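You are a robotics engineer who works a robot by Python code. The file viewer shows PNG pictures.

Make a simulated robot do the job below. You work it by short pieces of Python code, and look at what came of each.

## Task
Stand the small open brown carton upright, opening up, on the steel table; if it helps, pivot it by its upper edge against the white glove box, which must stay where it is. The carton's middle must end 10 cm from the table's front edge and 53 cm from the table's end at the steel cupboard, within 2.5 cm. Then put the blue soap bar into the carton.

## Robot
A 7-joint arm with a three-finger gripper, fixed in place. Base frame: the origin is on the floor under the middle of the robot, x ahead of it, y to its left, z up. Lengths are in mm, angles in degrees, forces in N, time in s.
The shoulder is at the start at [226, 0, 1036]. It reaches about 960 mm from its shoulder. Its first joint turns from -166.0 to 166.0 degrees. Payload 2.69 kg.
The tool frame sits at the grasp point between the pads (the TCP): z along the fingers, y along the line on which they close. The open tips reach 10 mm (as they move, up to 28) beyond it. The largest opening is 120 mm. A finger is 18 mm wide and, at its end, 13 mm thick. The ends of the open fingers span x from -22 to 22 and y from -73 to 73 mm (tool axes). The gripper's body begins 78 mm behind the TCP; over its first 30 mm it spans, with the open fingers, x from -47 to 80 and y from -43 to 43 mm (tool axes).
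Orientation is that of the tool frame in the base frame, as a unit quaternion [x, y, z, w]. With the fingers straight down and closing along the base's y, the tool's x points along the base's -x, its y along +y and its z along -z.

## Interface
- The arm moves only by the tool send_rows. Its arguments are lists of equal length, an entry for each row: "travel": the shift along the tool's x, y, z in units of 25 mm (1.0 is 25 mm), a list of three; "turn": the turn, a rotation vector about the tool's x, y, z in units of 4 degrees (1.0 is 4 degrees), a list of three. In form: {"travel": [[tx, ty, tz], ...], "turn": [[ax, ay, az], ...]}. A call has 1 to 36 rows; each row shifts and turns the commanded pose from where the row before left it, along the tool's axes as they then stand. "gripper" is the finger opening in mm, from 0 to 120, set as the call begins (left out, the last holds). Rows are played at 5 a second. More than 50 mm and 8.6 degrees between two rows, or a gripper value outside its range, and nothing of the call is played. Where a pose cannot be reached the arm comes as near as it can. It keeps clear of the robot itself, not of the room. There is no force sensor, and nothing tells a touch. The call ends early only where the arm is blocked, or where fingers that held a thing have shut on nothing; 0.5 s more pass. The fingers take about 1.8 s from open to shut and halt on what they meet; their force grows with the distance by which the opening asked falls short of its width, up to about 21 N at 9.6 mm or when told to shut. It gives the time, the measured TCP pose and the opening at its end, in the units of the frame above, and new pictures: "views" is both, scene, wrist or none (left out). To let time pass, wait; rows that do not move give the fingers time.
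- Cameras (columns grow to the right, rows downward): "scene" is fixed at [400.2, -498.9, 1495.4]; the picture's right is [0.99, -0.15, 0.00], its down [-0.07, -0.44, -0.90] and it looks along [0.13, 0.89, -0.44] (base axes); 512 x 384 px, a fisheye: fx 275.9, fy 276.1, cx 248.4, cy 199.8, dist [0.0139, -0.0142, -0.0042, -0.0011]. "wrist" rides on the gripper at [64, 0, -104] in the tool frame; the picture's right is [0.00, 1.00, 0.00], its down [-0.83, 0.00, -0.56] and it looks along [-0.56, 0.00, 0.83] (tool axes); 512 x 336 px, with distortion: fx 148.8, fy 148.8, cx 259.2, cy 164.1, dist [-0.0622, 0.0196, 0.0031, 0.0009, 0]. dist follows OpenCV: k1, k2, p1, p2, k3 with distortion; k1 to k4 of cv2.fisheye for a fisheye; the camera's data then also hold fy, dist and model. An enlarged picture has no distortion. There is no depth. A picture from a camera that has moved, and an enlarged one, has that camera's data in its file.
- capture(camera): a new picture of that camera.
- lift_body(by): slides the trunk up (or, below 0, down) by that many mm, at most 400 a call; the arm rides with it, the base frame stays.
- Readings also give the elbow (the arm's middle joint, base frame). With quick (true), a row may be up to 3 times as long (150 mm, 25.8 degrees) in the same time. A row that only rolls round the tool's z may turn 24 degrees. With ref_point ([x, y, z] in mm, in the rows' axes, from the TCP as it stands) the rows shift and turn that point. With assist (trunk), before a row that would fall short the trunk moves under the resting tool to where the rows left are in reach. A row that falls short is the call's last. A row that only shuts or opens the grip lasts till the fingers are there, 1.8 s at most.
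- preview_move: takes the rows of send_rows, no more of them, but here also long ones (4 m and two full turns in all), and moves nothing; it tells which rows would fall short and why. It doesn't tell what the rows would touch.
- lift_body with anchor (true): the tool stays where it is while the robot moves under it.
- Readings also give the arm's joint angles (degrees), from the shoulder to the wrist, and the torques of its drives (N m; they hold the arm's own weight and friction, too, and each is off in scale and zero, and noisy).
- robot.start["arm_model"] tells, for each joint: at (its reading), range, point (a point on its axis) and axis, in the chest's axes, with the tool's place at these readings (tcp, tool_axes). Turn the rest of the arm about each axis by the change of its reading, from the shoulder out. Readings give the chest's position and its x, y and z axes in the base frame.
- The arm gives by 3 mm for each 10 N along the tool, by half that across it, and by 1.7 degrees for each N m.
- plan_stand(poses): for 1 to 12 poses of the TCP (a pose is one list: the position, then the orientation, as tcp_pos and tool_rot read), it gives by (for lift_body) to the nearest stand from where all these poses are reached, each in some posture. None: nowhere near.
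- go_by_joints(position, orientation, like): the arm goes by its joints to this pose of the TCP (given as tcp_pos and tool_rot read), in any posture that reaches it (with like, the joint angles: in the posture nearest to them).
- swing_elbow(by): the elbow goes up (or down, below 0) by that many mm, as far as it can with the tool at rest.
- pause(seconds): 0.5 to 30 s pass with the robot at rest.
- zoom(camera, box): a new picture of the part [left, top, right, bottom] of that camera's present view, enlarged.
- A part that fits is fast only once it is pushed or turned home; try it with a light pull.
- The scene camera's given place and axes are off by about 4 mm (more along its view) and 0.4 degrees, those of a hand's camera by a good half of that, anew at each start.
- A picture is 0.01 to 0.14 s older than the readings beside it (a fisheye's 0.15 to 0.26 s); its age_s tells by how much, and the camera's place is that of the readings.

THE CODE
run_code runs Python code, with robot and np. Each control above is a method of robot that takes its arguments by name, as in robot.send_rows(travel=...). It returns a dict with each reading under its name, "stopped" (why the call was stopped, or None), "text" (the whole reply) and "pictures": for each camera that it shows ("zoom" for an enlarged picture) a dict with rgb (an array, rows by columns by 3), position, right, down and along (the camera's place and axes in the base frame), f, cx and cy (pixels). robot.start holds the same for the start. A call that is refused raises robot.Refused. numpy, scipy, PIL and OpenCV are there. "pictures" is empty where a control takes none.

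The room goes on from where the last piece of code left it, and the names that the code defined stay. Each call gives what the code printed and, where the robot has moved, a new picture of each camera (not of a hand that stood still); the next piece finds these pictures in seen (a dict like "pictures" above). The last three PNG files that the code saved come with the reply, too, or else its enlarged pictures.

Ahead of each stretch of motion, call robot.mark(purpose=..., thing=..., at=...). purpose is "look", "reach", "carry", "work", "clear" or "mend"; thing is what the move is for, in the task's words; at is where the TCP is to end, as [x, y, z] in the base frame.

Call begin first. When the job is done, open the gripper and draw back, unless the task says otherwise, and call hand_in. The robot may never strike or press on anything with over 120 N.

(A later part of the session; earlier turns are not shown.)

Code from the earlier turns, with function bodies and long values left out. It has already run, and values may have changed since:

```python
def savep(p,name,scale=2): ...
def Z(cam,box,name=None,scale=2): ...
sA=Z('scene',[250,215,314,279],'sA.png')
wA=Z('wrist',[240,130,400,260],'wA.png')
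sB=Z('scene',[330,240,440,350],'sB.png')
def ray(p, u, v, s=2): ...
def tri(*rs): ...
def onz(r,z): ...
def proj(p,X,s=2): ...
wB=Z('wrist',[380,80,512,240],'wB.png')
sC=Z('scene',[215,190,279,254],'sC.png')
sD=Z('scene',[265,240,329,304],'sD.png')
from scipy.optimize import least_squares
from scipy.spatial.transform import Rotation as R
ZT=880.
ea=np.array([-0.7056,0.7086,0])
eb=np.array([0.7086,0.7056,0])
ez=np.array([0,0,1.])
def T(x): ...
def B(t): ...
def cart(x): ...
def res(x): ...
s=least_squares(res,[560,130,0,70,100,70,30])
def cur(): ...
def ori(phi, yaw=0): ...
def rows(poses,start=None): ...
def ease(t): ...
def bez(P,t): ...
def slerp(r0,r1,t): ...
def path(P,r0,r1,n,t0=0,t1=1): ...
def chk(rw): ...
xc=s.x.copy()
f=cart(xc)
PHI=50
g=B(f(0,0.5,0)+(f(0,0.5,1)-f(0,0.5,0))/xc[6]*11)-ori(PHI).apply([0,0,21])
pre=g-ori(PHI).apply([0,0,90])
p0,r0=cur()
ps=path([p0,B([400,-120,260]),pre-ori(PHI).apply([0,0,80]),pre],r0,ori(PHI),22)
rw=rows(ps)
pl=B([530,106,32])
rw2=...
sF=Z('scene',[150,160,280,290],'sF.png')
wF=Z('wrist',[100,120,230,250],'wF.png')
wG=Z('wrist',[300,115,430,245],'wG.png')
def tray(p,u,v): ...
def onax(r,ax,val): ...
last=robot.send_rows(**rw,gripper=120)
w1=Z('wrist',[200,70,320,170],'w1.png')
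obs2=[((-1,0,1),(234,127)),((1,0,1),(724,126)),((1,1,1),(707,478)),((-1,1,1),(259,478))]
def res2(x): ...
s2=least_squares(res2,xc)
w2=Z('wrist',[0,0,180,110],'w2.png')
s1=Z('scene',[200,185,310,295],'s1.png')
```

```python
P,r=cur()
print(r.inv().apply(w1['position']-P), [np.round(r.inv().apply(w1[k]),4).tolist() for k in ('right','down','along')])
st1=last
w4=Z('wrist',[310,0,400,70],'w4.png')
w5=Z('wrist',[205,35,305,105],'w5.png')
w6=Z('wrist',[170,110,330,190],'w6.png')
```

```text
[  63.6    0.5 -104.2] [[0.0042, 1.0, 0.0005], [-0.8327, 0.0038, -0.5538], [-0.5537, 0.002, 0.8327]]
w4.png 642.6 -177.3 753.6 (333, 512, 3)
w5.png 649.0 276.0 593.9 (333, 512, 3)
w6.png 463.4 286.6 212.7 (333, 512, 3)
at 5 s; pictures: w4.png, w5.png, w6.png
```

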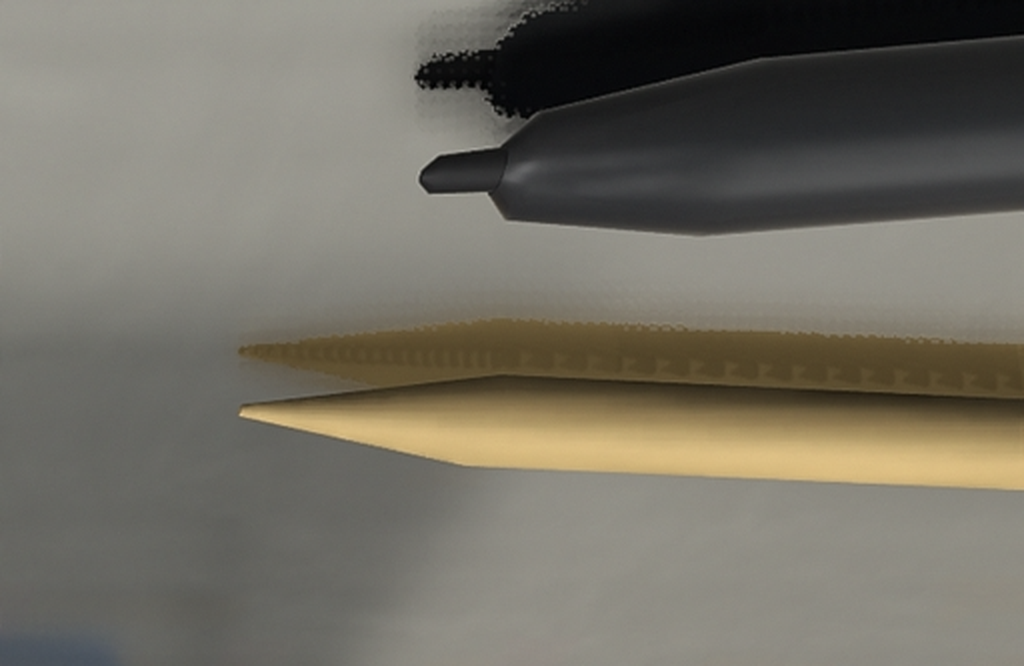

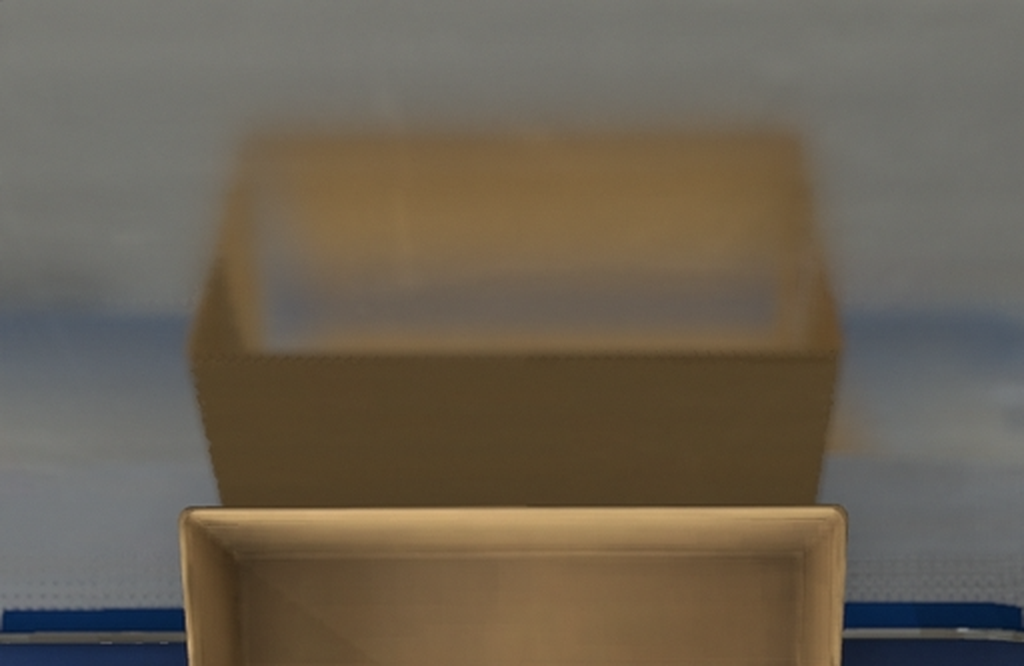

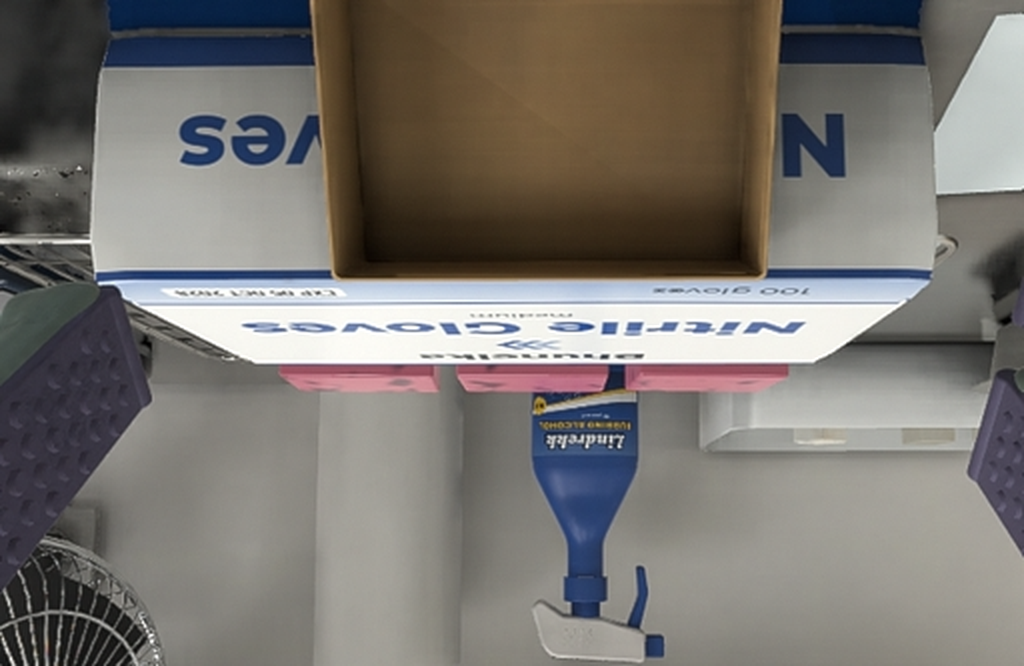

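```python
stations={0:robot.start,1:st1}
def stp(k): return np.array(stations[k]['tcp_pos'],float),R.from_quat(stations[k]['tool_rot'])
# observations: name, picture, station (None = scene), uv, mirror
OB=[]
def ob(n,p,k,uv,m=1,sg=2): OB.append((n,p,k,np.array(uv,float),m,sg))
ob('corner',sB,None,(641,700));ob('corner',wA,0,(149,440))
ob('paper',sC,None,(603,665));ob('paper',wB,0,(483,288));ob('paper',wG,0,(791,175));ob('paper',w1,1,(943,205))
ob('pencil',sC,None,(517,882));ob('pencil',sC,None,(517,899),-1);ob('pencil',wB,0,(382,241));ob('pencil',wG,0,(667,117));ob('pencil',w4,1,(239,411));ob('pencil',w4,1,(238,351),-1)
ob('pen',sC,None,(452,908));ob('pen',sC,None,(451,937),-1);ob('pen',wG,0,(665,87));ob('pen',w4,1,(419,179));ob('pen',w4,1,(415,76),-1)
ob('gtbl',sC,None,(883,326));ob('gtbl',wB,0,(576,436));ob('gtbl',w6,1,(814,364),sg=4)
ob('gtfl',sC,None,(666,483));ob('gtfl',wG,0,(866,251));ob('gtfl',w6,1,(932,274))
ob('gtfr',sA,None,(833,368));ob('gtfr',w6,1,(96,276))
ob('gbr',sA,None,(812,566));ob('gbr',w1,1,(30,224),sg=3)
for n,q,q2 in zip(['cBR','cBL','cTL','cTR'],[(235,128),(723,127),(706,477),(260,477)],[(479,542),(186,416),(243,190),(541,300)]):
    ob(n,w1,1,q);ob(n,sA,None,q2,sg=3)
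ob('cBR',w5,1,(190,355),-1,4);ob('cBL',w5,1,(840,353),-1,4);ob('cBR',sA,None,(477,614),-1,3);ob('cBL',sA,None,(186,490),-1,3)
ob('sBL',sD,None,(299,304));ob('sBL',w2,1,(811,387),sg=4);ob('sBR',sD,None,(606,456));ob('sBR',w2,1,(205,362),sg=4)
ONT={'corner':1.5,'paper':0.3,'gbr':0.5}
# tool-fixed points: name, picture, station of the tool, is scene, uv
TB=[('f1',wF,0,False,(637,122)),('f2',wF,0,False,(663,210)),('f3',wG,0,False,(346,74)),('f4',wG,0,False,(318,172)),('f5',wG,0,False,(305,214)),('f6',wG,0,False,(282,290)),
    ('f3',sF,0,True,(464,592)),('f6',sF,0,True,(629,579)),
    ('k1',sF,0,True,(446,291)),('k2',sF,0,True,(625,280)),('k3',sF,0,True,(459,455)),('k4',sF,0,True,(631,442)),
    ('k1',s1,1,True,(492,406)),('k2',s1,1,True,(531,308)),('k3',s1,1,True,(538,430)),('k4',s1,1,True,(577,336))]
def toolpts(t):
    w,zt,sx,ky,kx,kz1,kz2=t
    return dict(f1=[w,-60,zt],f2=[-w,-60,zt],f3=[sx+w,60,zt],f4=[sx-w,60,zt],f5=[-sx+w,60,zt],f6=[-sx-w,60,zt],k1=[kx,ky,kz1],k2=[-kx,ky,kz1],k3=[kx,ky,kz2],k4=[-kx,ky,kz2])
def adj(p,dp,dr):
    q=dict(p);Rm=R.from_rotvec(np.radians(dr))
    q['position']=p['position']+dp
    for k in('right','down','along'):q[k]=Rm.apply(p[k])
    return q
def BA():
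    names=sorted({o[0] for o in OB}); ks=sorted(stations)
    X0=[]
    for n in names:
        rs=[ray(o[1],*o[3]) for o in OB if o[0]==n and o[4]==1]
        X0.append(tri(*rs)[0])
    x0=np.concatenate([np.zeros(12),[880],[8.8,9,13,-40,18,-120,-88],np.zeros(6*len(ks)),np.ravel(X0)])
    i0=20+6*len(ks)
    def cam(x,p,k):
        if k is None: return adj(p,x[0:3],x[3:6])
        P,r=stp(k);j=20+6*ks.index(k)
        return adj(p,r.apply(x[6:9])+x[j:j+3],r.apply(x[9:12])+x[j+3:j+6])
    def rs(x):
        out=[];X=x[i0:].reshape(-1,3);cache={}
        def C(p,k):
            if id(p) not in cache: cache[id(p)]=cam(x,p,k)
            return cache[id(p)]
        for n,p,k,uv,m,sg in OB:
            Y=X[names.index(n)].copy()
            if m<0:Y[2]=2*x[12]-Y[2]
            out.append((proj(C(p,k),Y)[0]-uv)/sg)
        tp=toolpts(x[13:20])
        for n,p,k,sc,uv in TB:
            P,r=stp(k);j=20+6*ks.index(k)
            out.append((proj(C(p,None if sc else k),P+x[j:j+3]+r.apply(tp[n]))[0]-uv)/(2 if sc else 4))
        out+=[x[0:3]/4,x[3:6]/.35,x[6:9]/2,x[9:12]/.25]
        for i in range(len(ks)): out+=[x[20+6*i:23+6*i]/.5,x[23+6*i:26+6*i]/.12]
        out.append([(X[names.index(n)][2]-x[12])/sg for n,sg in ONT.items()])
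        return np.concatenate(out)
    s=least_squares(rs,x0,loss='soft_l1')
    with np.printoptions(precision=2): print('scene',s.x[:6],'wrist',s.x[6:12],'zt',s.x[12],'tool',s.x[13:20],'st',s.x[20:i0]);
    print(s.fun)
    X=dict(zip(names,s.x[i0:].reshape(-1,3)))
    for n in names: print(n,T(X[n]))
    return s.x,X
bx,BX=BA()
```

```text
scene [-0.24 -2.81  0.99 -0.2  -0.18  0.01] wrist [-1.06  1.26  0.06  0.25 -0.04  0.23] zt 880.2200091701662 tool [   8.73    7.88   12.9   -38.64   17.13 -126.88  -90.77] st [ 0.13  0.01 -0.14 -0.06  0.   -0.   -0.13  0.02  0.13  0.03  0.02 -0.02]
[-0.1 -0.  -0.3  0.5 -0.1  0.  -0.5 -0.3  0.1 -0.4 -0.1  0.4  0.1 -0.7  0.1  0.8  0.2  0.3  0.7  0.4  0.5 -0.4 -0.5  0.2  0.3  0.2  0.9  0.6  1.4
  1.2  1.1 -0.2 -0.6  0.2 -0.1 -0.6 -0.5 -0.6 -0.4 -0.3  0.2 -0.4 -0.5 -1.2  0.1  0.1 -0.  -0.4 -0.1 -0.3 -0.   1.   0.4  0.8  0.3  0.   0.5  0.1
 -0.3  0.3 -0.1  0.6 -0.3 -0.3 -0.5 -0.9  0.1  0.2  0.1  0.5 -0.5  0.1  0.1 -0.1 -0.5  0.1 -0.7 -0.5  0.  -0.  -0.  -0.   0.1 -0.3  0.  -0.4  0.2
  0.   0.2 -0.3 -0.2  0.1 -0.4  0.  -0.2 -0.1 -0.1  0.5 -0.5 -0.1 -0.6 -0.2  0.  -0.2  0.6 -0.1 -0.2 -0.1  0.2  0.3  0.   0.1  0.2  1.5  0.1 -1.
 -0.6  0.1 -0.1 -0.7  0.2 -0.6 -0.5  0.  -0.5  0.6  0.   1.  -0.2  0.9  0.3  0.  -0.3 -0.5  0.  -0.  -0.3  0.   0.3  0.3  0.1 -0.1 -0.3 -0.1  0.2]
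cBL [595.5 105.2  11.9]
cBR [503.2 105.5  11.8]
cTL [596.1 130.2  72.7]
cTR [503.4 129.7  73.2]
corner [-4.9 -0.9 -0.2]
gbr [435.5 161.8   0.3]
gtbl [642.9 274.8  65.1]
gtfl [644.1 161.3  63. ]
gtfr [435.8 160.8  63.7]
paper [658.9 152.4   0.2]
pen [619.1  29.5   5.1]
pencil [614.   50.9   3.5]
sBL [456.7  49.6  24.6]
sBR [373.6  44.4  25. ]
at 5 s; pictures: none, as the robot has not moved
```

```python
def CS(p): return adj(p,bx[0:3],bx[3:6])
def CW(p,st=None):
    r=R.from_quat((st or last)['tool_rot']); return adj(p,r.apply(bx[6:9]),r.apply(bx[9:12]))
print('front',[T(onz(ray(CS(a[0]),*a[1:]),880)) for a in [(sB,641,700),(sB,0,392),(sD,1023,912),(sD,0,415),(sC,200,905),(sC,455,1020)]])
print('end',[T(onz(ray(CS(a[0]),*a[1:]),880)) for a in [(sB,646,690),(sB,688,290),(sB,717,0)]])
TILT=68.1
nn=np.array([0,-np.sin(np.radians(TILT)),np.cos(np.radians(TILT))]); ww=np.array([0,np.cos(np.radians(TILT)),np.sin(np.radians(TILT))])
rimc=np.mean([T(BX[k]) for k in ('cBL','cBR','cTL','cTR')],0)
tip=rimc-19*nn-3*ww
g=B(tip)-ori(PHI).apply([0,0,20])
print(rimc,tip,T(g))
p0,r0=cur()
rw=rows(path([p0,g],r0,ori(PHI),9));chk(rw)
robot.mark(purpose='reach',thing='small open brown carton',at=g.tolist())
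last=robot.send_rows(**rw,gripper=110)
print(last['text']); print(T(cur()[0]),np.degrees((ori(PHI).inv()*cur()[1]).as_rotvec()))
w7=Z('wrist',[150,80,370,224],'w7.png')
s2=Z('scene',[240,205,304,269],'s2.png')
```

```text
front [array([-4.9, -1. ,  0. ]), array([267.3,  -2.1,   0. ]), array([254.6,  -2.9,   0. ]), array([507.5,  -2.4,   0. ]), array([677.4,  -4.2,   0. ]), array([594.5,  -1.4,   0. ])]
end [array([-6.2,  5.4,  0. ]), array([ -5.9, 291.3,   0. ]), array([ -4.7, 644.8,   0. ])]
[549.6 117.7  42.4] [549.6 134.2  32.5] [549.5 118.8  45.4]
max step 14.632417530461508 0.01907052397323766
time: 6.9
tcp_pos: [613.2, 318.2, 925.1]
tool_rot: [-0.346, 0.837, 0.162, 0.391]
grip_width: 110.1
joint angles: [-105.3, 91.9, 83.4, 137.9, 132.9, 82.6, 100.3]
joint torques: [0.51, 18.99, -8.98, -0.81, 1.38, -0.18, 0.07]
elbow: [161.0, 355.6, 1051.9]
joints allow a turn about the tool's z of: [60.0, -320.0]
trunk travel left (down, up): [-613.0, 0.0]
chest position: [124.1, -0.6, 1038.4]
chest axes: [[1.0, 0.0, -0.0001], [0.0, 1.0, 0.0], [0.0001, 0.0, 1.0]]
[549.9 118.3  45.1] [-0.1 -0.1 -0. ]
w7.png 329.4 254.6 196.1 (333, 512, 3)
s2.png 1910.0 86.5 -9.7 (512, 512, 3)
at 7 s; pictures: scene, wrist, w7.png, s2.png
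```

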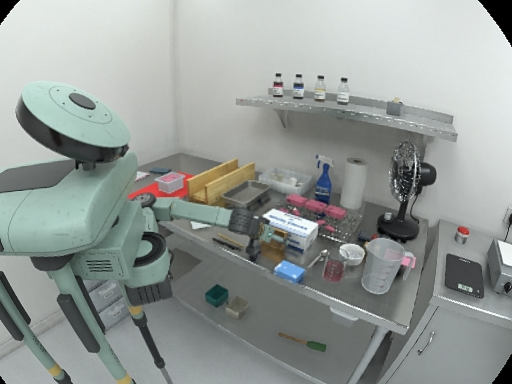

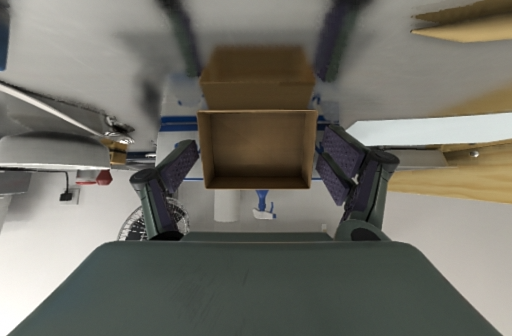

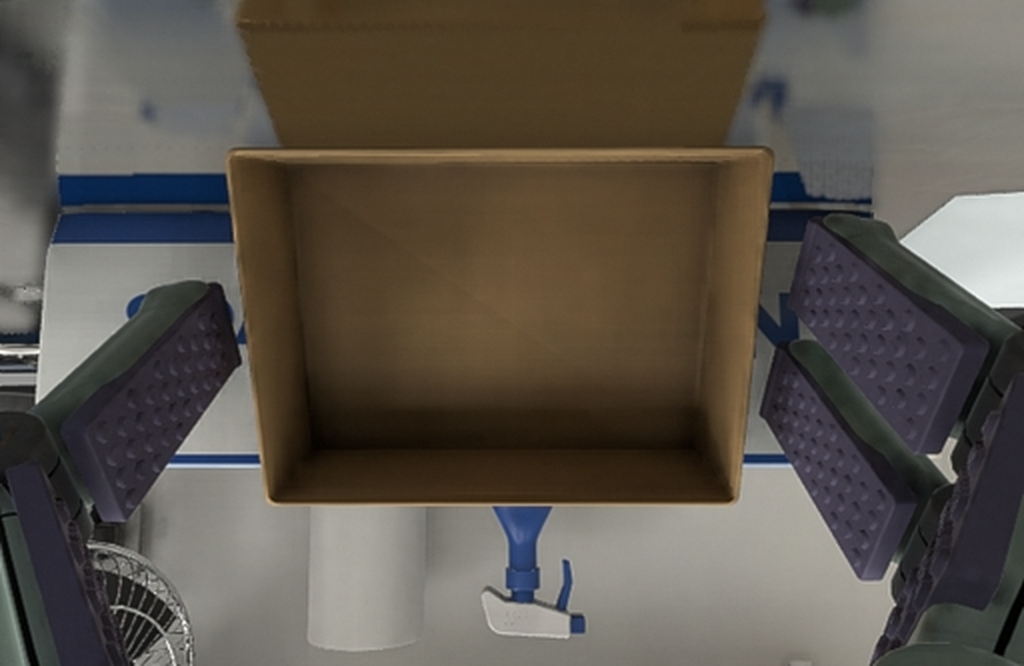

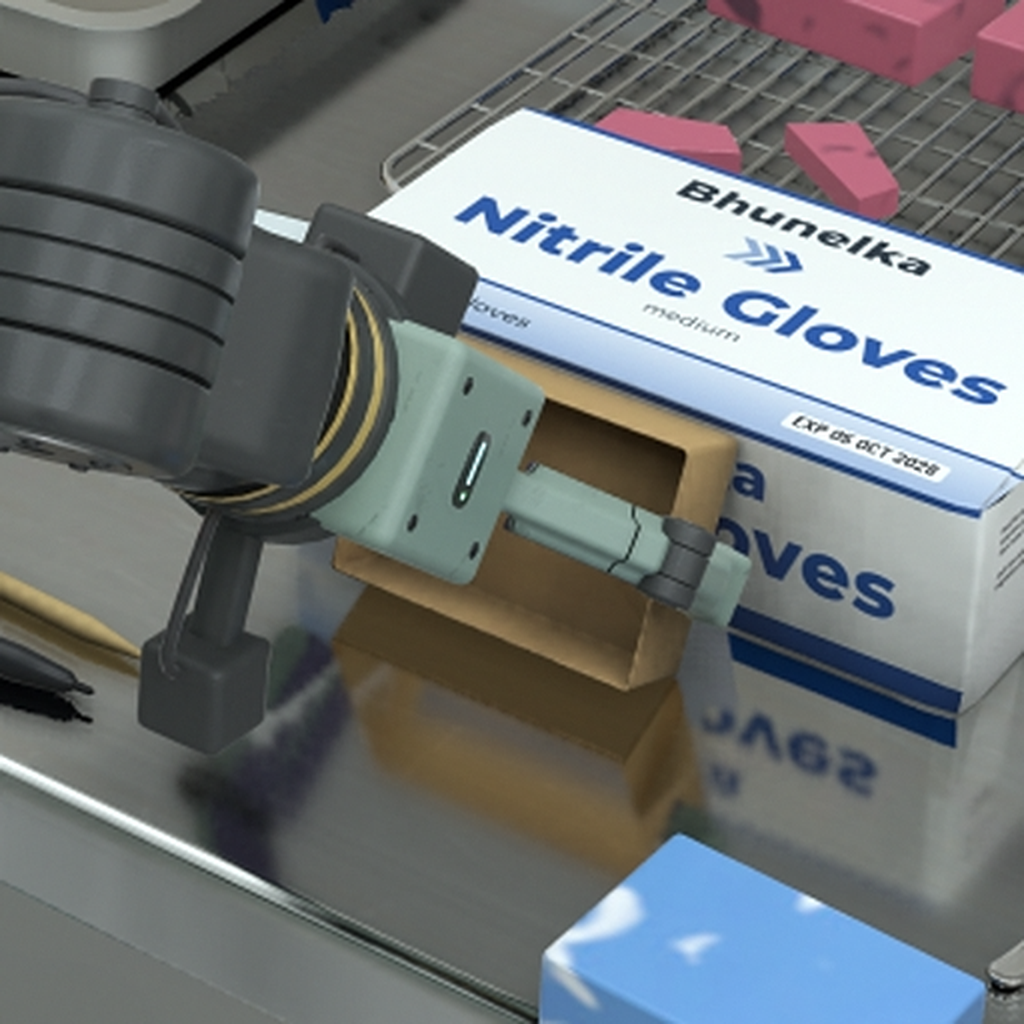

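```python
stations[2]=last
for n,q in zip(['cBR','cBL','cTL','cTR'],[(227,149),(774,146),(738,505),(269,505)]): ob(n,w7,2,q)
ob('cBR',w7,2,(237,26),-1,4);ob('cBL',w7,2,(764,23),-1,4);ob('paper',w7,2,(956,196));ob('gbr',w7,2,(58,210),sg=3)
TB+=[('k1',s2,2,True,(412,523)),('k2',s2,2,True,(468,385)),('k3',s2,2,True,(474,550)),('k4',s2,2,True,(527,417))]
bx,BX=BA()
print([onax(tray(CW(w7),*q),1,-55) for q in [(222,284),(242,362)]],[onax(tray(CW(w7),*q),1,55) for q in [(808,221),(759,415)]])
robot.mark(purpose='reach',thing='small open brown carton',at=g.tolist())
last=robot.send_rows(travel=[[0,0,0]],turn=[[0,0,0]],gripper=87)
print(last['text'])
w8=Z('wrist',[150,80,370,224],'w8.png')
s3=Z('scene',[240,205,304,269],'s3.png')
```

```text
scene [-0.21 -2.02  0.9  -0.22 -0.14 -0.02] wrist [-1.09  1.35 -0.26  0.28 -0.02  0.25] zt 880.9400953427142 tool [   8.72    7.59   12.88  -38.97   17.07 -127.26  -91.21] st [ 0.16  0.02 -0.16 -0.05  0.   -0.   -0.23 -0.12  0.26  0.01 -0.02 -0.06  0.06  0.12 -0.1   0.02  0.04  0.03]
[-0.1 -0.  -0.3  0.4 -0.1  0.1 -0.5 -0.2  0.  -0.4  0.   0.5  0.1 -0.7  0.1  0.8  0.2  0.3  0.8  0.4  0.5 -0.4 -0.5  0.2  0.3  0.1  0.9  0.6  1.5
  1.2  1.1 -0.2 -0.6  0.1 -0.1 -0.5 -0.5 -0.6 -0.3 -0.3  0.3 -0.4 -0.5 -1.2  0.1  0.1 -0.  -0.4 -0.1 -0.3 -0.   1.1  0.   0.7  0.1  0.1  0.5  0.1
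 -0.4 -0.3 -0.2  0.9 -0.6 -0.1 -0.6 -0.7  0.4  0.2  0.1  0.4 -0.6  0.4  0.2  0.2 -0.5 -0.1 -0.8 -0.8  0.  -0.  -0.  -0.   0.1 -0.3  0.  -0.3  0.6
 -0.1 -0.4  0.9  0.2 -0.2 -0.3 -0.  -0.6 -0.9  0.9 -0.5  0.  -0.1  0.4  0.   0.2  0.1  0.2 -0.3 -0.2  0.1 -0.4  0.1 -0.2 -0.  -0.1  0.5 -0.5 -0.1
 -0.6 -0.2 -0.  -0.2  0.5 -0.1 -0.2 -0.   0.2  0.3  0.2  0.2  0.3  1.6  0.2 -0.9 -0.5  0.2  0.1 -0.2 -0.  -0.  -0.4  0.1 -0.1 -0.  -0.1 -0.5  0.2
 -0.6 -0.4 -0.  -0.5  0.7 -0.1  1.1 -0.1  1.   0.3  0.  -0.3 -0.4  0.  -0.  -0.5 -0.2  0.5  0.1 -0.2 -0.5  0.1  0.2 -0.2  0.1  0.3  0.3 -0.2 -0.1
  0.2]
cBL [595.1 104.3  12.4]
cBR [502.9 104.7  12.4]
cTL [595.6 129.   73.3]
cTR [503.3 129.2  73.5]
corner [-4.2 -1.9  0.6]
gbr [435.2 160.5   1. ]
gtbl [642.4 273.8  65.5]
gtfl [643.6 160.6  63.4]
gtfr [435.6 159.9  64.2]
paper [658.3 151.4   0.9]
pen [618.7  28.8   5.8]
pencil [613.6  50.2   4.2]
sBL [456.6  48.9  25.1]
sBR [373.6  43.6  25.6]
[array([  8.1, -55. ,  12. ]), array([ -9.3, -55. ,  11.8])] [array([20.7, 55. , 12.1]), array([-22.4,  55. ,  11.7])]
time: 7.7
tcp_pos: [611.2, 319.3, 925.8]
tool_rot: [-0.346, 0.837, 0.162, 0.391]
grip_width: 92.5
joint angles: [-105.4, 91.9, 83.3, 138.0, 132.8, 82.6, 100.4]
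joint torques: [0.09, 18.84, -8.96, -0.64, 1.21, -0.19, 0.07]
elbow: [166.2, 355.6, 1053.5]
joints allow a turn about the tool's z of: [60.0, -320.0]
trunk travel left (down, up): [-613.0, 0.0]
chest position: [124.0, -0.6, 1038.4]
chest axes: [[1.0, 0.0, 0.0001], [0.0, 1.0, 0.0], [-0.0001, 0.0, 1.0]]
w8.png 329.4 254.6 196.1 (333, 512, 3)
s3.png 1910.0 86.5 -9.7 (512, 512, 3)
at 8 s; pictures: scene, wrist, w8.png, s3.png
```

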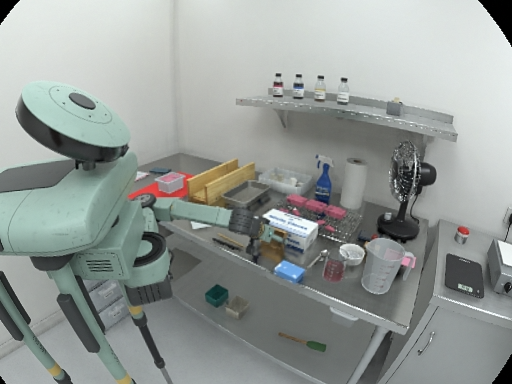

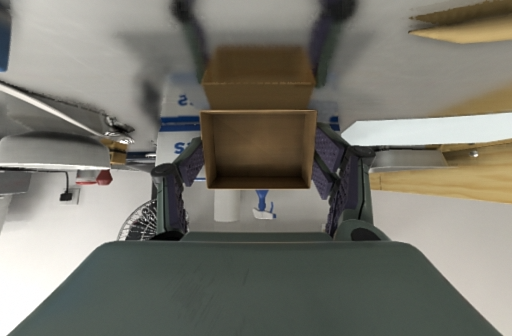

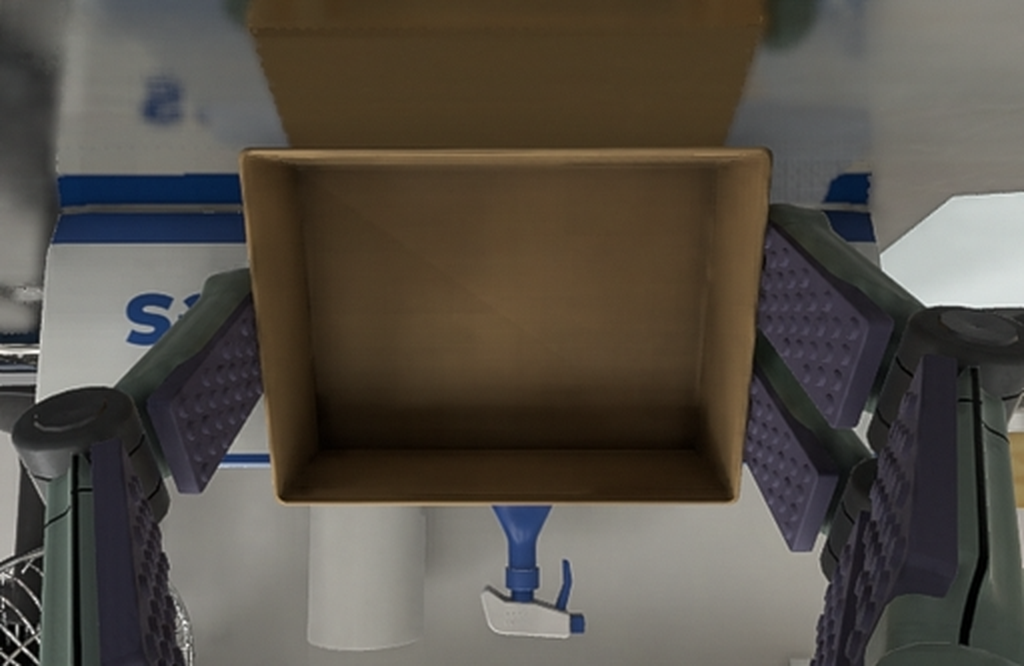

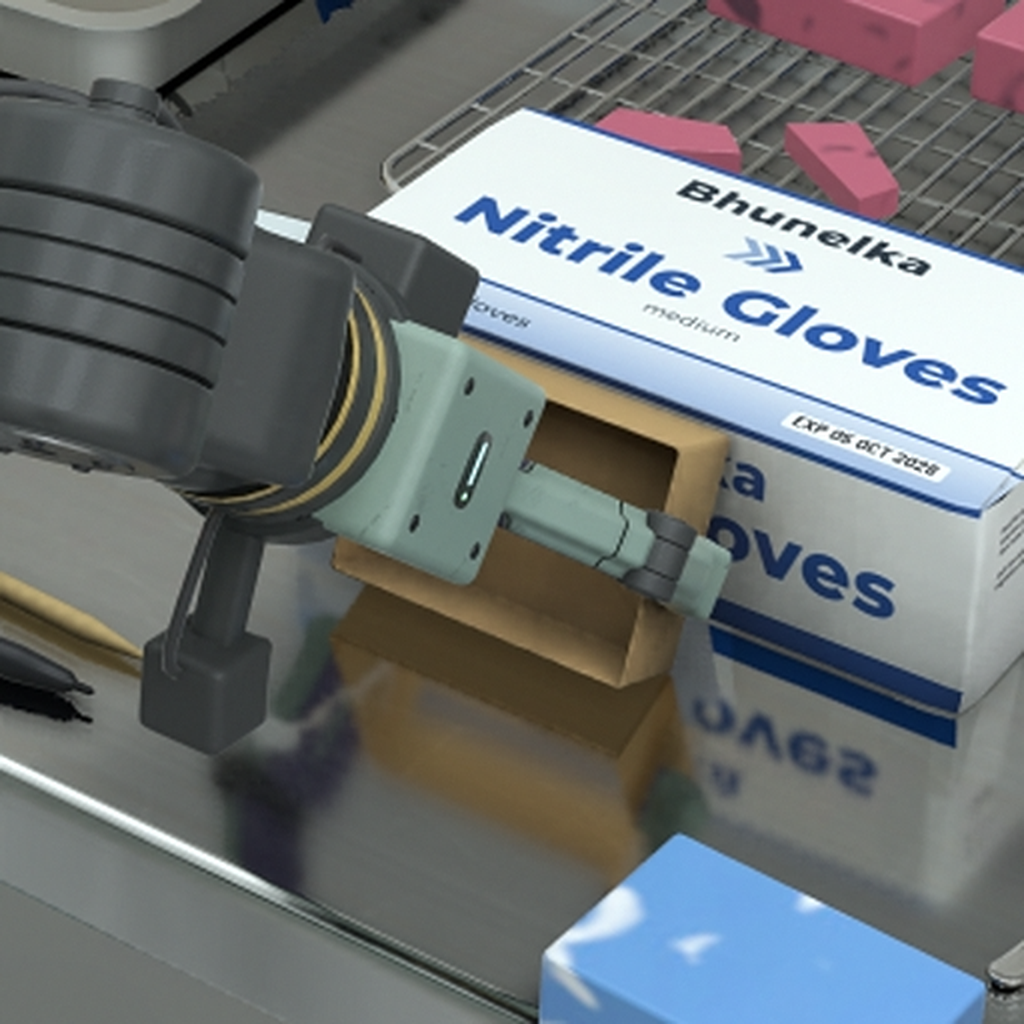

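```python
rimc=np.mean([T(BX[k]) for k in ('cBL','cBR','cTL','cTR')],0)
cc=B(rimc-15.5*nn+[0.8,0,0])
p0=(g+stp(2)[0]+cur()[0])/3; r0=cur()[1]
cin=r0.inv().apply(cc-p0); print(cin)
r1=r0*R.from_rotvec((ori(PHI).inv()*ori(PHI-TILT)).as_rotvec())
cend=B([524.5,96,15.5+0.8+5])
cp=path([cc,B([549,120,62]),B([524.5,96,62]),cend],r0,r1,18,0.05,0.85)
ps=[(c-r.apply(cin),r) for c,r in cp]
Bv=lambda v:v[0]*ea+v[1]*eb+v[2]*ez
cor=np.array([r0.inv().apply(Bv(33*i*ww+15.5*j*nn)) for i in(-1,1) for j in(-1,1)])
print([(round(T(c+r.apply(cor))[:,1].max()),round(T(c+r.apply(cor))[:,2].min())) for c,r in cp])
rw=rows(ps,(p0,r0));chk(rw)
pv=robot.preview_move(**rw)['text'];print(pv,T(ps[-1][0]))
if 'every row' in pv:
    robot.mark(purpose='carry',thing='small open brown carton',at=(ps[-1][0]-[0,0,5]).tolist())
    last=robot.send_rows(**rw); cmd=ps[-1]
    print(last['text']); print(T(cur()[0]),np.degrees((r1.inv()*cur()[1]).as_rotvec()))
    w9=Z('wrist',[150,80,370,224],'w9.png')
    s4=Z('scene',[245,220,309,284],'s4.png')
```

```text
[-1.9 -0.5 15.2]
[(158, 1), (157, 3), (157, 6), (156, 9), (155, 13), (154, 16), (152, 20), (149, 23), (146, 25), (142, 26), (139, 26), (135, 25), (132, 22), (130, 18), (129, 14), (129, 10), (129, 7), (129, 6)]
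max step 5.55810632277802 7.060418088136727
every row is in reach [525.   98.9  36.4]
time: 11.8
tcp_pos: [617.9, 285.8, 917.3]
tool_rot: [-0.376, 0.913, -0.059, -0.145]
grip_width: 92.5
joint angles: [-82.2, 103.1, 88.1, 88.0, 62.6, 103.5, 126.9]
joint torques: [-0.02, 26.83, -9.7, -1.4, -0.48, 0.26, 0.08]
elbow: [308.5, 343.5, 1118.1]
joints allow a turn about the tool's z of: [50.0, -80.0]
trunk travel left (down, up): [-613.0, 0.0]
chest position: [124.9, -0.0, 1036.4]
chest axes: [[1.0, 0.0, 0.0], [0.0, 1.0, 0.0], [0.0, 0.0, 1.0]]
[523.6  98.7  37.3] [-0.1  0.   0.2]
w9.png 329.4 254.6 196.1 (333, 512, 3)
s4.png 1910.0 48.3 -119.2 (512, 512, 3)
at 12 s; pictures: scene, wrist, w9.png, s4.png
```

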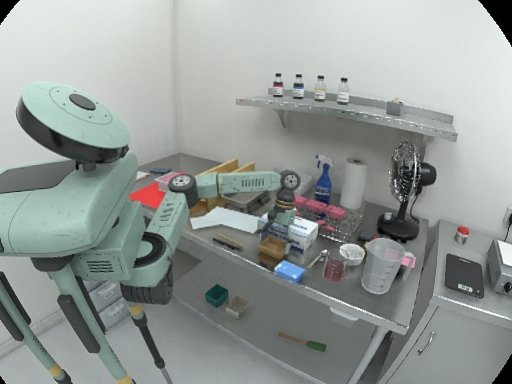

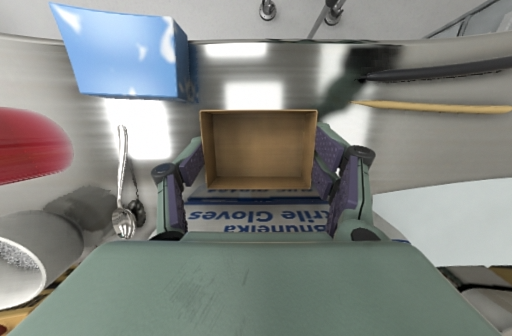

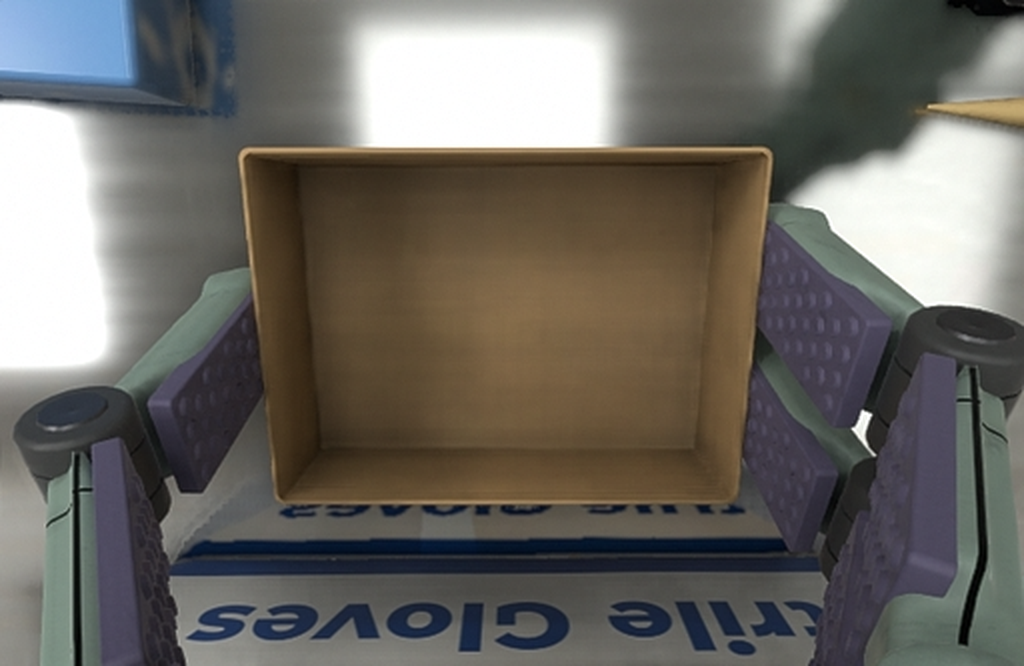

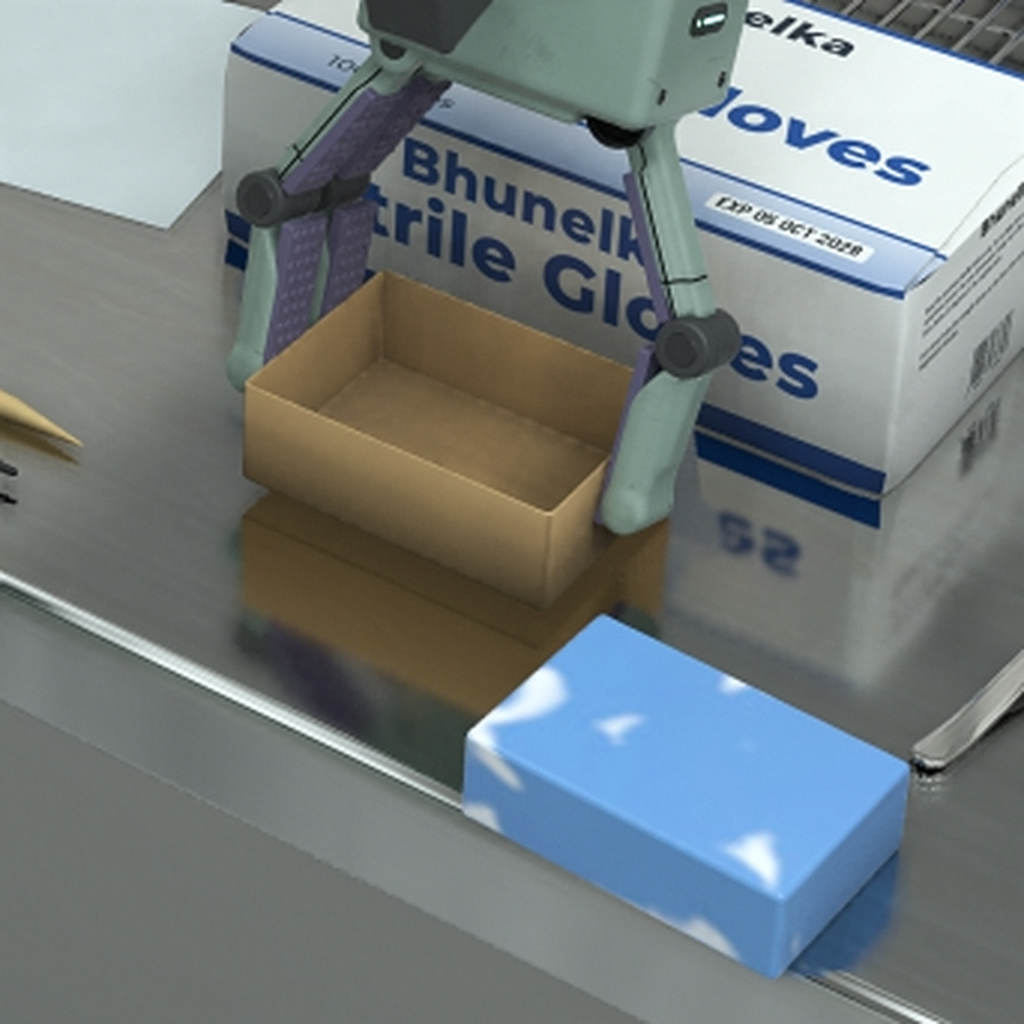

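```python
stations[3]=last
def mir(r,zt): 
    o,d=r; return np.array([o[0],o[1],2*zt-o[2]]),d*[1,1,-1]
c4=CS(s4)
for q,q2 in [((245,476),(244,514)),((543,609),(542,649))]:
    x,e=tri(ray(c4,*q),mir(ray(c4,*q2),bx[12]));print(T(x),e)
for q,q2 in [((247,381),(772,146)),((550,515),(239,148)),((382,271),(738,504))]:
    x,e=tri(ray(c4,*q),ray(CW(w9),*q2));print(T(x),e)
w10=Z('wrist',[40,0,210,112],'w10.png')
w11=Z('wrist',[190,20,400,130],'w11.png')
```

```text
[569.3  61.5   7.1] [0.0, 0.0]
[479.3  61.5   7.2] [0.2, 0.2]
[569.6  61.9  36.7] [0.0, 0.0]
[478.9  61.8  36.2] [0.6, 0.6]
[572.  130.4  32.4] [0.3, 0.3]
w10.png 406.7 636.5 477.7 (333, 512, 3)
w11.png 343.8 169.6 383.0 (333, 512, 3)
at 12 s; pictures: w10.png, w11.png
```

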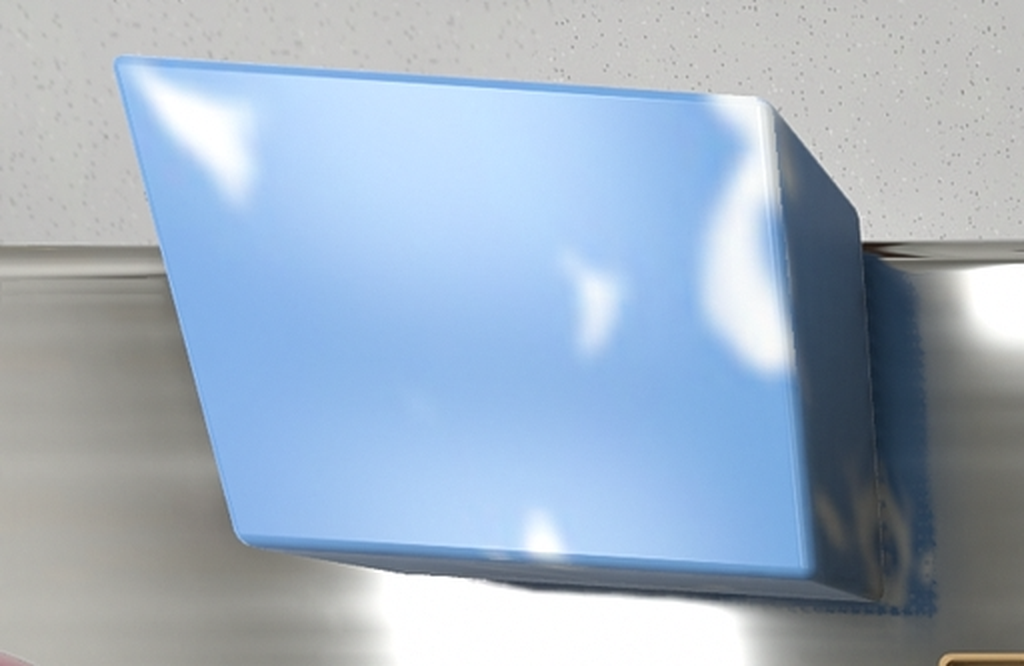

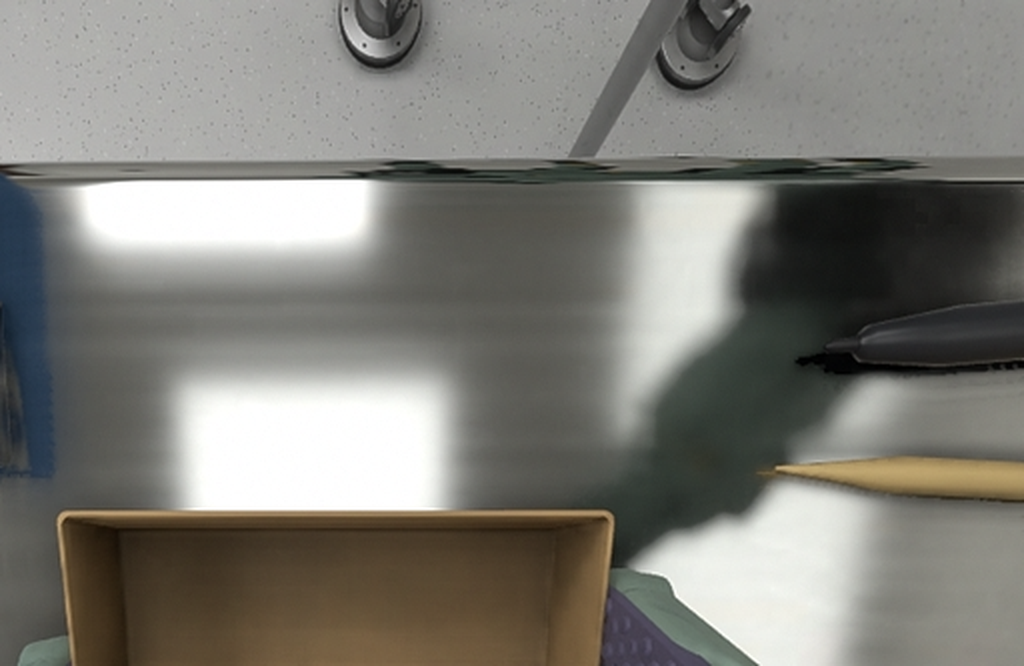

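```python
ob('pencil',w11,3,(775,469));ob('pen',w11,3,(824,346));
ob('sFR',sD,None,(478,590));ob('sFL',sD,None,(163,424))
for n,q in [('sFR',(116,58)),('sFL',(768,99)),('sBL',(810,576)),('sBR',(238,542))]: ob(n,w10,3,q,sg=4)
TB+=[('k3',s4,3,True,(661,97)),('k4',s4,3,True,(722,79))]
bx,BX=BA()
c4=CS(s4)
print([T(onz(ray(c4,*q),916.5)) for q in [(247,381),(550,515),(382,271),(632,370),(605,459)]])
print([T(onz(ray(CW(w9),*q),916.5)) for q in [(772,146),(239,148),(738,504),(277,503)]])
print('edge',[T(onz(ray(CW(w11),*q),bx[12]-3)) for q in [(10,163),(500,158),(1020,156)]],T(onz(ray(CW(w10),0,245),bx[12]-3)))
```

```text
scene [ 0.26 -4.23  2.39 -0.24 -0.21  0.07] wrist [-0.88  1.19  0.55  0.23 -0.06  0.21] zt 880.08868677648 tool [   8.75    8.04   12.94  -40.28   17.11 -128.26  -92.14] st [ 0.31 -0.   -0.21 -0.07 -0.05  0.01 -0.36 -0.09  0.34 -0.01 -0.05 -0.04 -0.07  0.34 -0.05 -0.01  0.03  0.02  0.09 -0.15 -0.06  0.    0.05 -0.08]
[-0.2 -0.  -0.5  0.8 -0.1 -0.  -0.5 -0.3  0.  -0.5 -0.   0.5  0.1 -0.9  0.   0.6  0.2  0.2  0.7  0.3  0.5 -0.3 -0.5  0.3  0.3  0.   0.9  0.4  1.4
  1.1  0.9 -0.3 -0.7  0.  -0.1 -0.5 -0.5 -0.6 -0.4 -0.3  0.2 -0.4 -0.4 -1.2  0.1  0.1 -0.  -0.4 -0.1 -0.3 -0.   1.2 -0.1  0.7  0.   0.   0.5  0.1
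 -0.3 -0.3 -0.2  0.8 -0.6 -0.  -0.7 -0.7  0.4  0.2  0.1  0.4 -0.7  0.4  0.2  0.2 -0.6 -0.1 -0.9 -0.9  0.1 -0.  -0.3  0.1  0.4 -0.1  0.4 -0.3  0.6
 -0.  -0.6  0.8  0.2 -0.2 -0.2 -0.1 -0.6 -0.8  0.8 -0.5 -0.1 -0.2  0.5  0.  -0.1 -0.5  0.2  0.6 -0.   0.   0.2 -0.  -0.   0.   0.2 -0.1  0.4 -0.
 -0.  -0.7  0.1  0.2  0.1 -0.1 -0.   0.2 -0.2  0.3 -0.1  0.2 -0.1  0.8 -0.5  0.2 -0.7  0.3  0.  -0.4  0.5 -0.2 -0.3 -0.3  0.1  0.2  0.4  0.3  0.6
  1.8  0.4 -0.8 -0.2  0.3  0.2 -0.1  0.2  0.1 -0.3  0.3  0.1  0.1 -0.5 -0.1 -0.5 -0.1  0.1 -1.1  0.6 -0.7 -0.6  0.2 -0.4  0.6  0.3  0.9 -0.2  0.8
  0.6 -0.  -0.4 -0.6 -0.4  0.1 -0.7 -0.2  0.7 -0.1 -0.4 -0.3 -0.1  0.7 -0.1 -0.   0.3  0.1  0.2 -0.3 -0.1  0.   0.4 -0.6 -0.4 -0.   0.2]
cBL [595.4 105.2  11.6]
cBR [502.9 105.9  11.6]
cTL [595.9 129.9  72.8]
cTR [503.3 130.3  73. ]
corner [-6.5  0.4 -0.5]
gbr [435.  162.    0.2]
gtbl [643.  275.1  65. ]
gtfl [644.1 161.6  62.7]
gtfr [435.4 161.4  63.7]
paper [658.8 152.3   0.1]
pen [618.8  29.4   4.9]
pencil [613.8  50.9   3.3]
sBL [456.2  49.9  24.4]
sBR [372.9  44.9  24.7]
sFL [459.6  -6.7  24.6]
sFR [376.3 -11.1  24.4]
[array([569.2,  62.1,  36.5]), array([478.4,  61.1,  36.5]), array([568.8, 125.3,  36.5]), array([492.4, 126.1,  36.5]), array([478.9,  88.9,  36.5])]
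[array([569.5,  61.6,  36.5]), array([478.7,  61.9,  36.5]), array([570. , 128. ,  36.5]), array([478.9, 128. ,  36.5])]
edge [array([461.3,  -4.2,  -2.9]), array([555.4,  -4.9,  -2.9]), array([654.8,  -5.1,  -2.9])] [316.8  -3.9  -2.9]
at 12 s; pictures: none, as the robot has not moved
```

```python
print('knuckle92',onax(tray(CW(w9),73,409),0,10),onax(tray(CW(w9),975,325),0,23))
p0,r0=cmd
p1=p0-[0,0,6.5]
robot.mark(purpose='carry',thing='small open brown carton',at=p1.tolist())
last=robot.send_rows(**rows(path([p0,p1],r0,r0,3),cmd)); cmd=(p1,r0)
print(T(cur()[0]),last['grip_width'],last['stopped'])
s5=Z('scene',[245,220,309,284],'s5.png')
w12=Z('wrist',[150,80,370,224],'w12.png')
```

```text
knuckle92 [ 10.  -58.9 -30.2] [ 23.   60.9 -29.1]
[523.4  98.4  32.4] 92.5 None
s5.png 1910.0 48.3 -119.2 (512, 512, 3)
w12.png 329.4 254.6 196.1 (333, 512, 3)
at 13 s; pictures: scene, wrist, s5.png, w12.png
```

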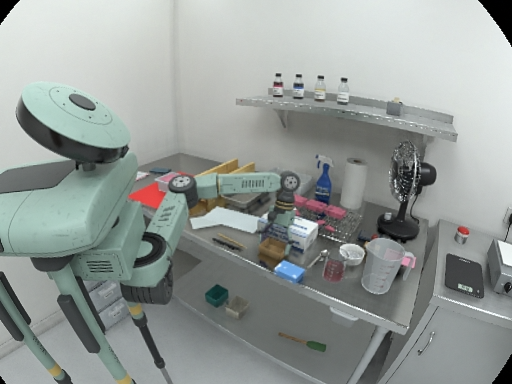

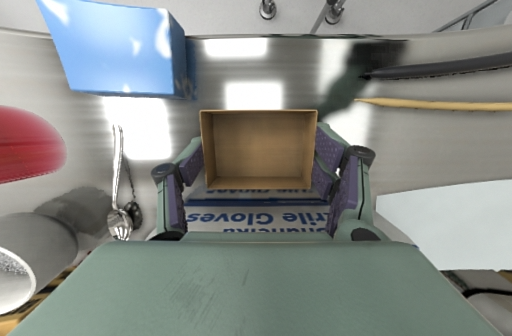

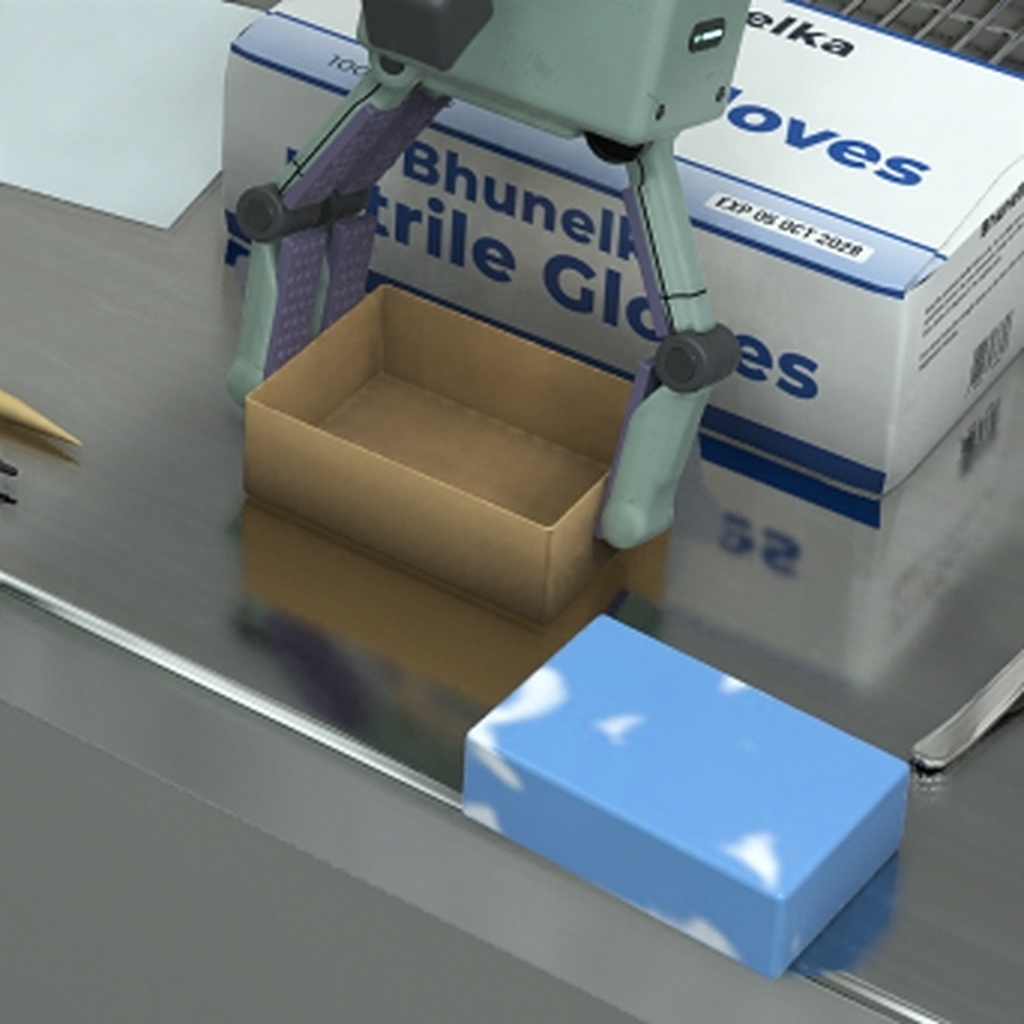

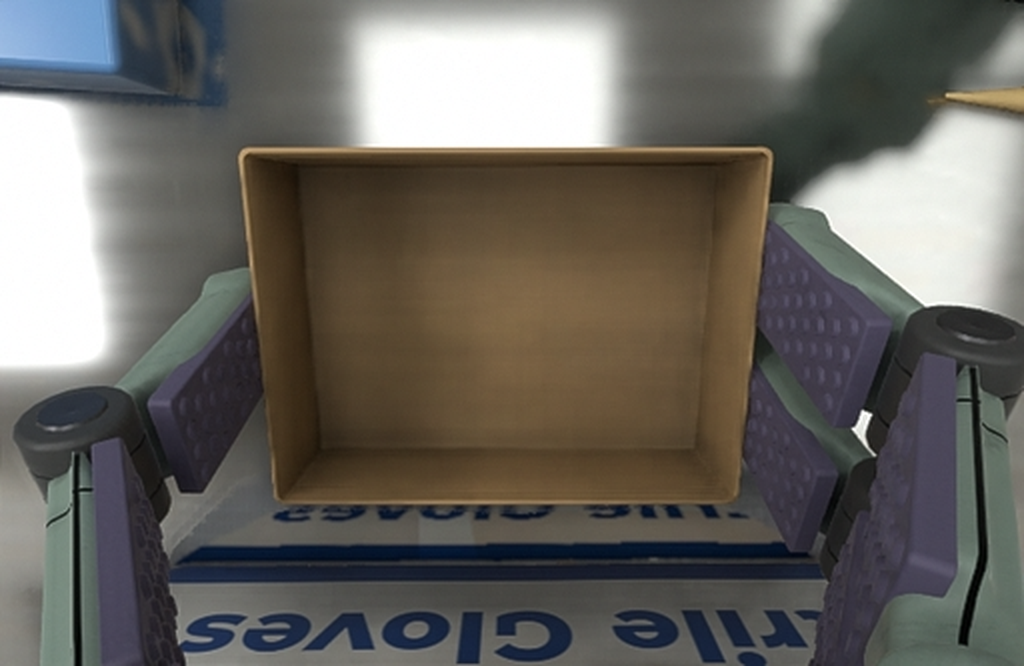

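```python
sc=np.mean([T(BX[k]) for k in ('sBL','sBR','sFL','sFR')],0);print(sc)
rs_=ori(0,3.3)
gs=B([sc[0],sc[1],24.5-6.5+22])
pre=gs+[0,0,15]
p0=(cmd[0]+cur()[0])/2;r0=cur()[1]
ps=path([p0,B([524,101,100]),B([500,80,95]),pre+[0,0,45],pre],r0,rs_,15,0.1,0.85)
print([T(p).round(0).tolist() for p,r in ps])
rw=rows(ps,(p0,r0));chk(rw)
pv=robot.preview_move(**rw)['text'];print(pv)
if 'every row' in pv:
    robot.mark(purpose='clear',thing='small open brown carton',at=p0.tolist())
    last=robot.send_rows(travel=[[0,0,0]],turn=[[0,0,0]],gripper=106)
    print(last['grip_width'],T(cur()[0]))
    w13=Z('wrist',[150,80,370,224],'w13.png'); stations[4]=last
    if last['grip_width']>103:
        robot.mark(purpose='reach',thing='blue soap bar',at=gs.tolist())
        last=robot.send_rows(**rw); cmd=ps[-1]
        print(last['text']); print(T(cur()[0]),np.degrees((rs_.inv()*cur()[1]).as_rotvec()))
        w14=Z('wrist',[160,85,400,242],'w14.png')
        s6=Z('scene',[250,222,314,286],'s6.png')
```

```text
[416.3  19.3  24.5]
[[524.0, 99.0, 35.0], [524.0, 99.0, 44.0], [522.0, 98.0, 55.0], [519.0, 96.0, 67.0], [513.0, 91.0, 78.0], [503.0, 84.0, 86.0], [489.0, 73.0, 90.0], [473.0, 61.0, 91.0], [456.0, 49.0, 89.0], [441.0, 37.0, 85.0], [429.0, 28.0, 79.0], [421.0, 23.0, 71.0], [417.0, 20.0, 63.0], [416.0, 19.0, 57.0], [416.0, 19.0, 55.0]]
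max step 21.079100198625113 2.4156929088170975
every row is in reach
105.9 [523.7  98.9  30.8]
w13.png 329.4 254.6 196.1 (333, 512, 3)
time: 16.6
tcp_pos: [637.4, 152.1, 935.1]
tool_rot: [-0.355, 0.935, 0.0, -0.002]
grip_width: 105.9
joint angles: [-79.2, 107.1, 80.9, 112.3, 70.5, 91.8, 103.6]
joint torques: [-0.07, 20.22, -8.88, -2.3, 0.04, -0.07, 0.0]
elbow: [322.9, 333.6, 1149.1]
joints allow a turn about the tool's z of: [70.0, -60.0]
trunk travel left (down, up): [-613.0, 0.0]
chest position: [124.9, -0.0, 1036.9]
chest axes: [[1.0, 0.0, 0.0], [0.0, 1.0, 0.0], [0.0, 0.0, 1.0]]
[415.1  18.2  55.1] [-0.1  0.2 -0. ]
w14.png 300.7 211.1 169.5 (333, 512, 3)
s6.png 1910.0 11.5 -135.0 (512, 512, 3)
at 17 s; pictures: scene, wrist, w13.png, w14.png, s6.png
```

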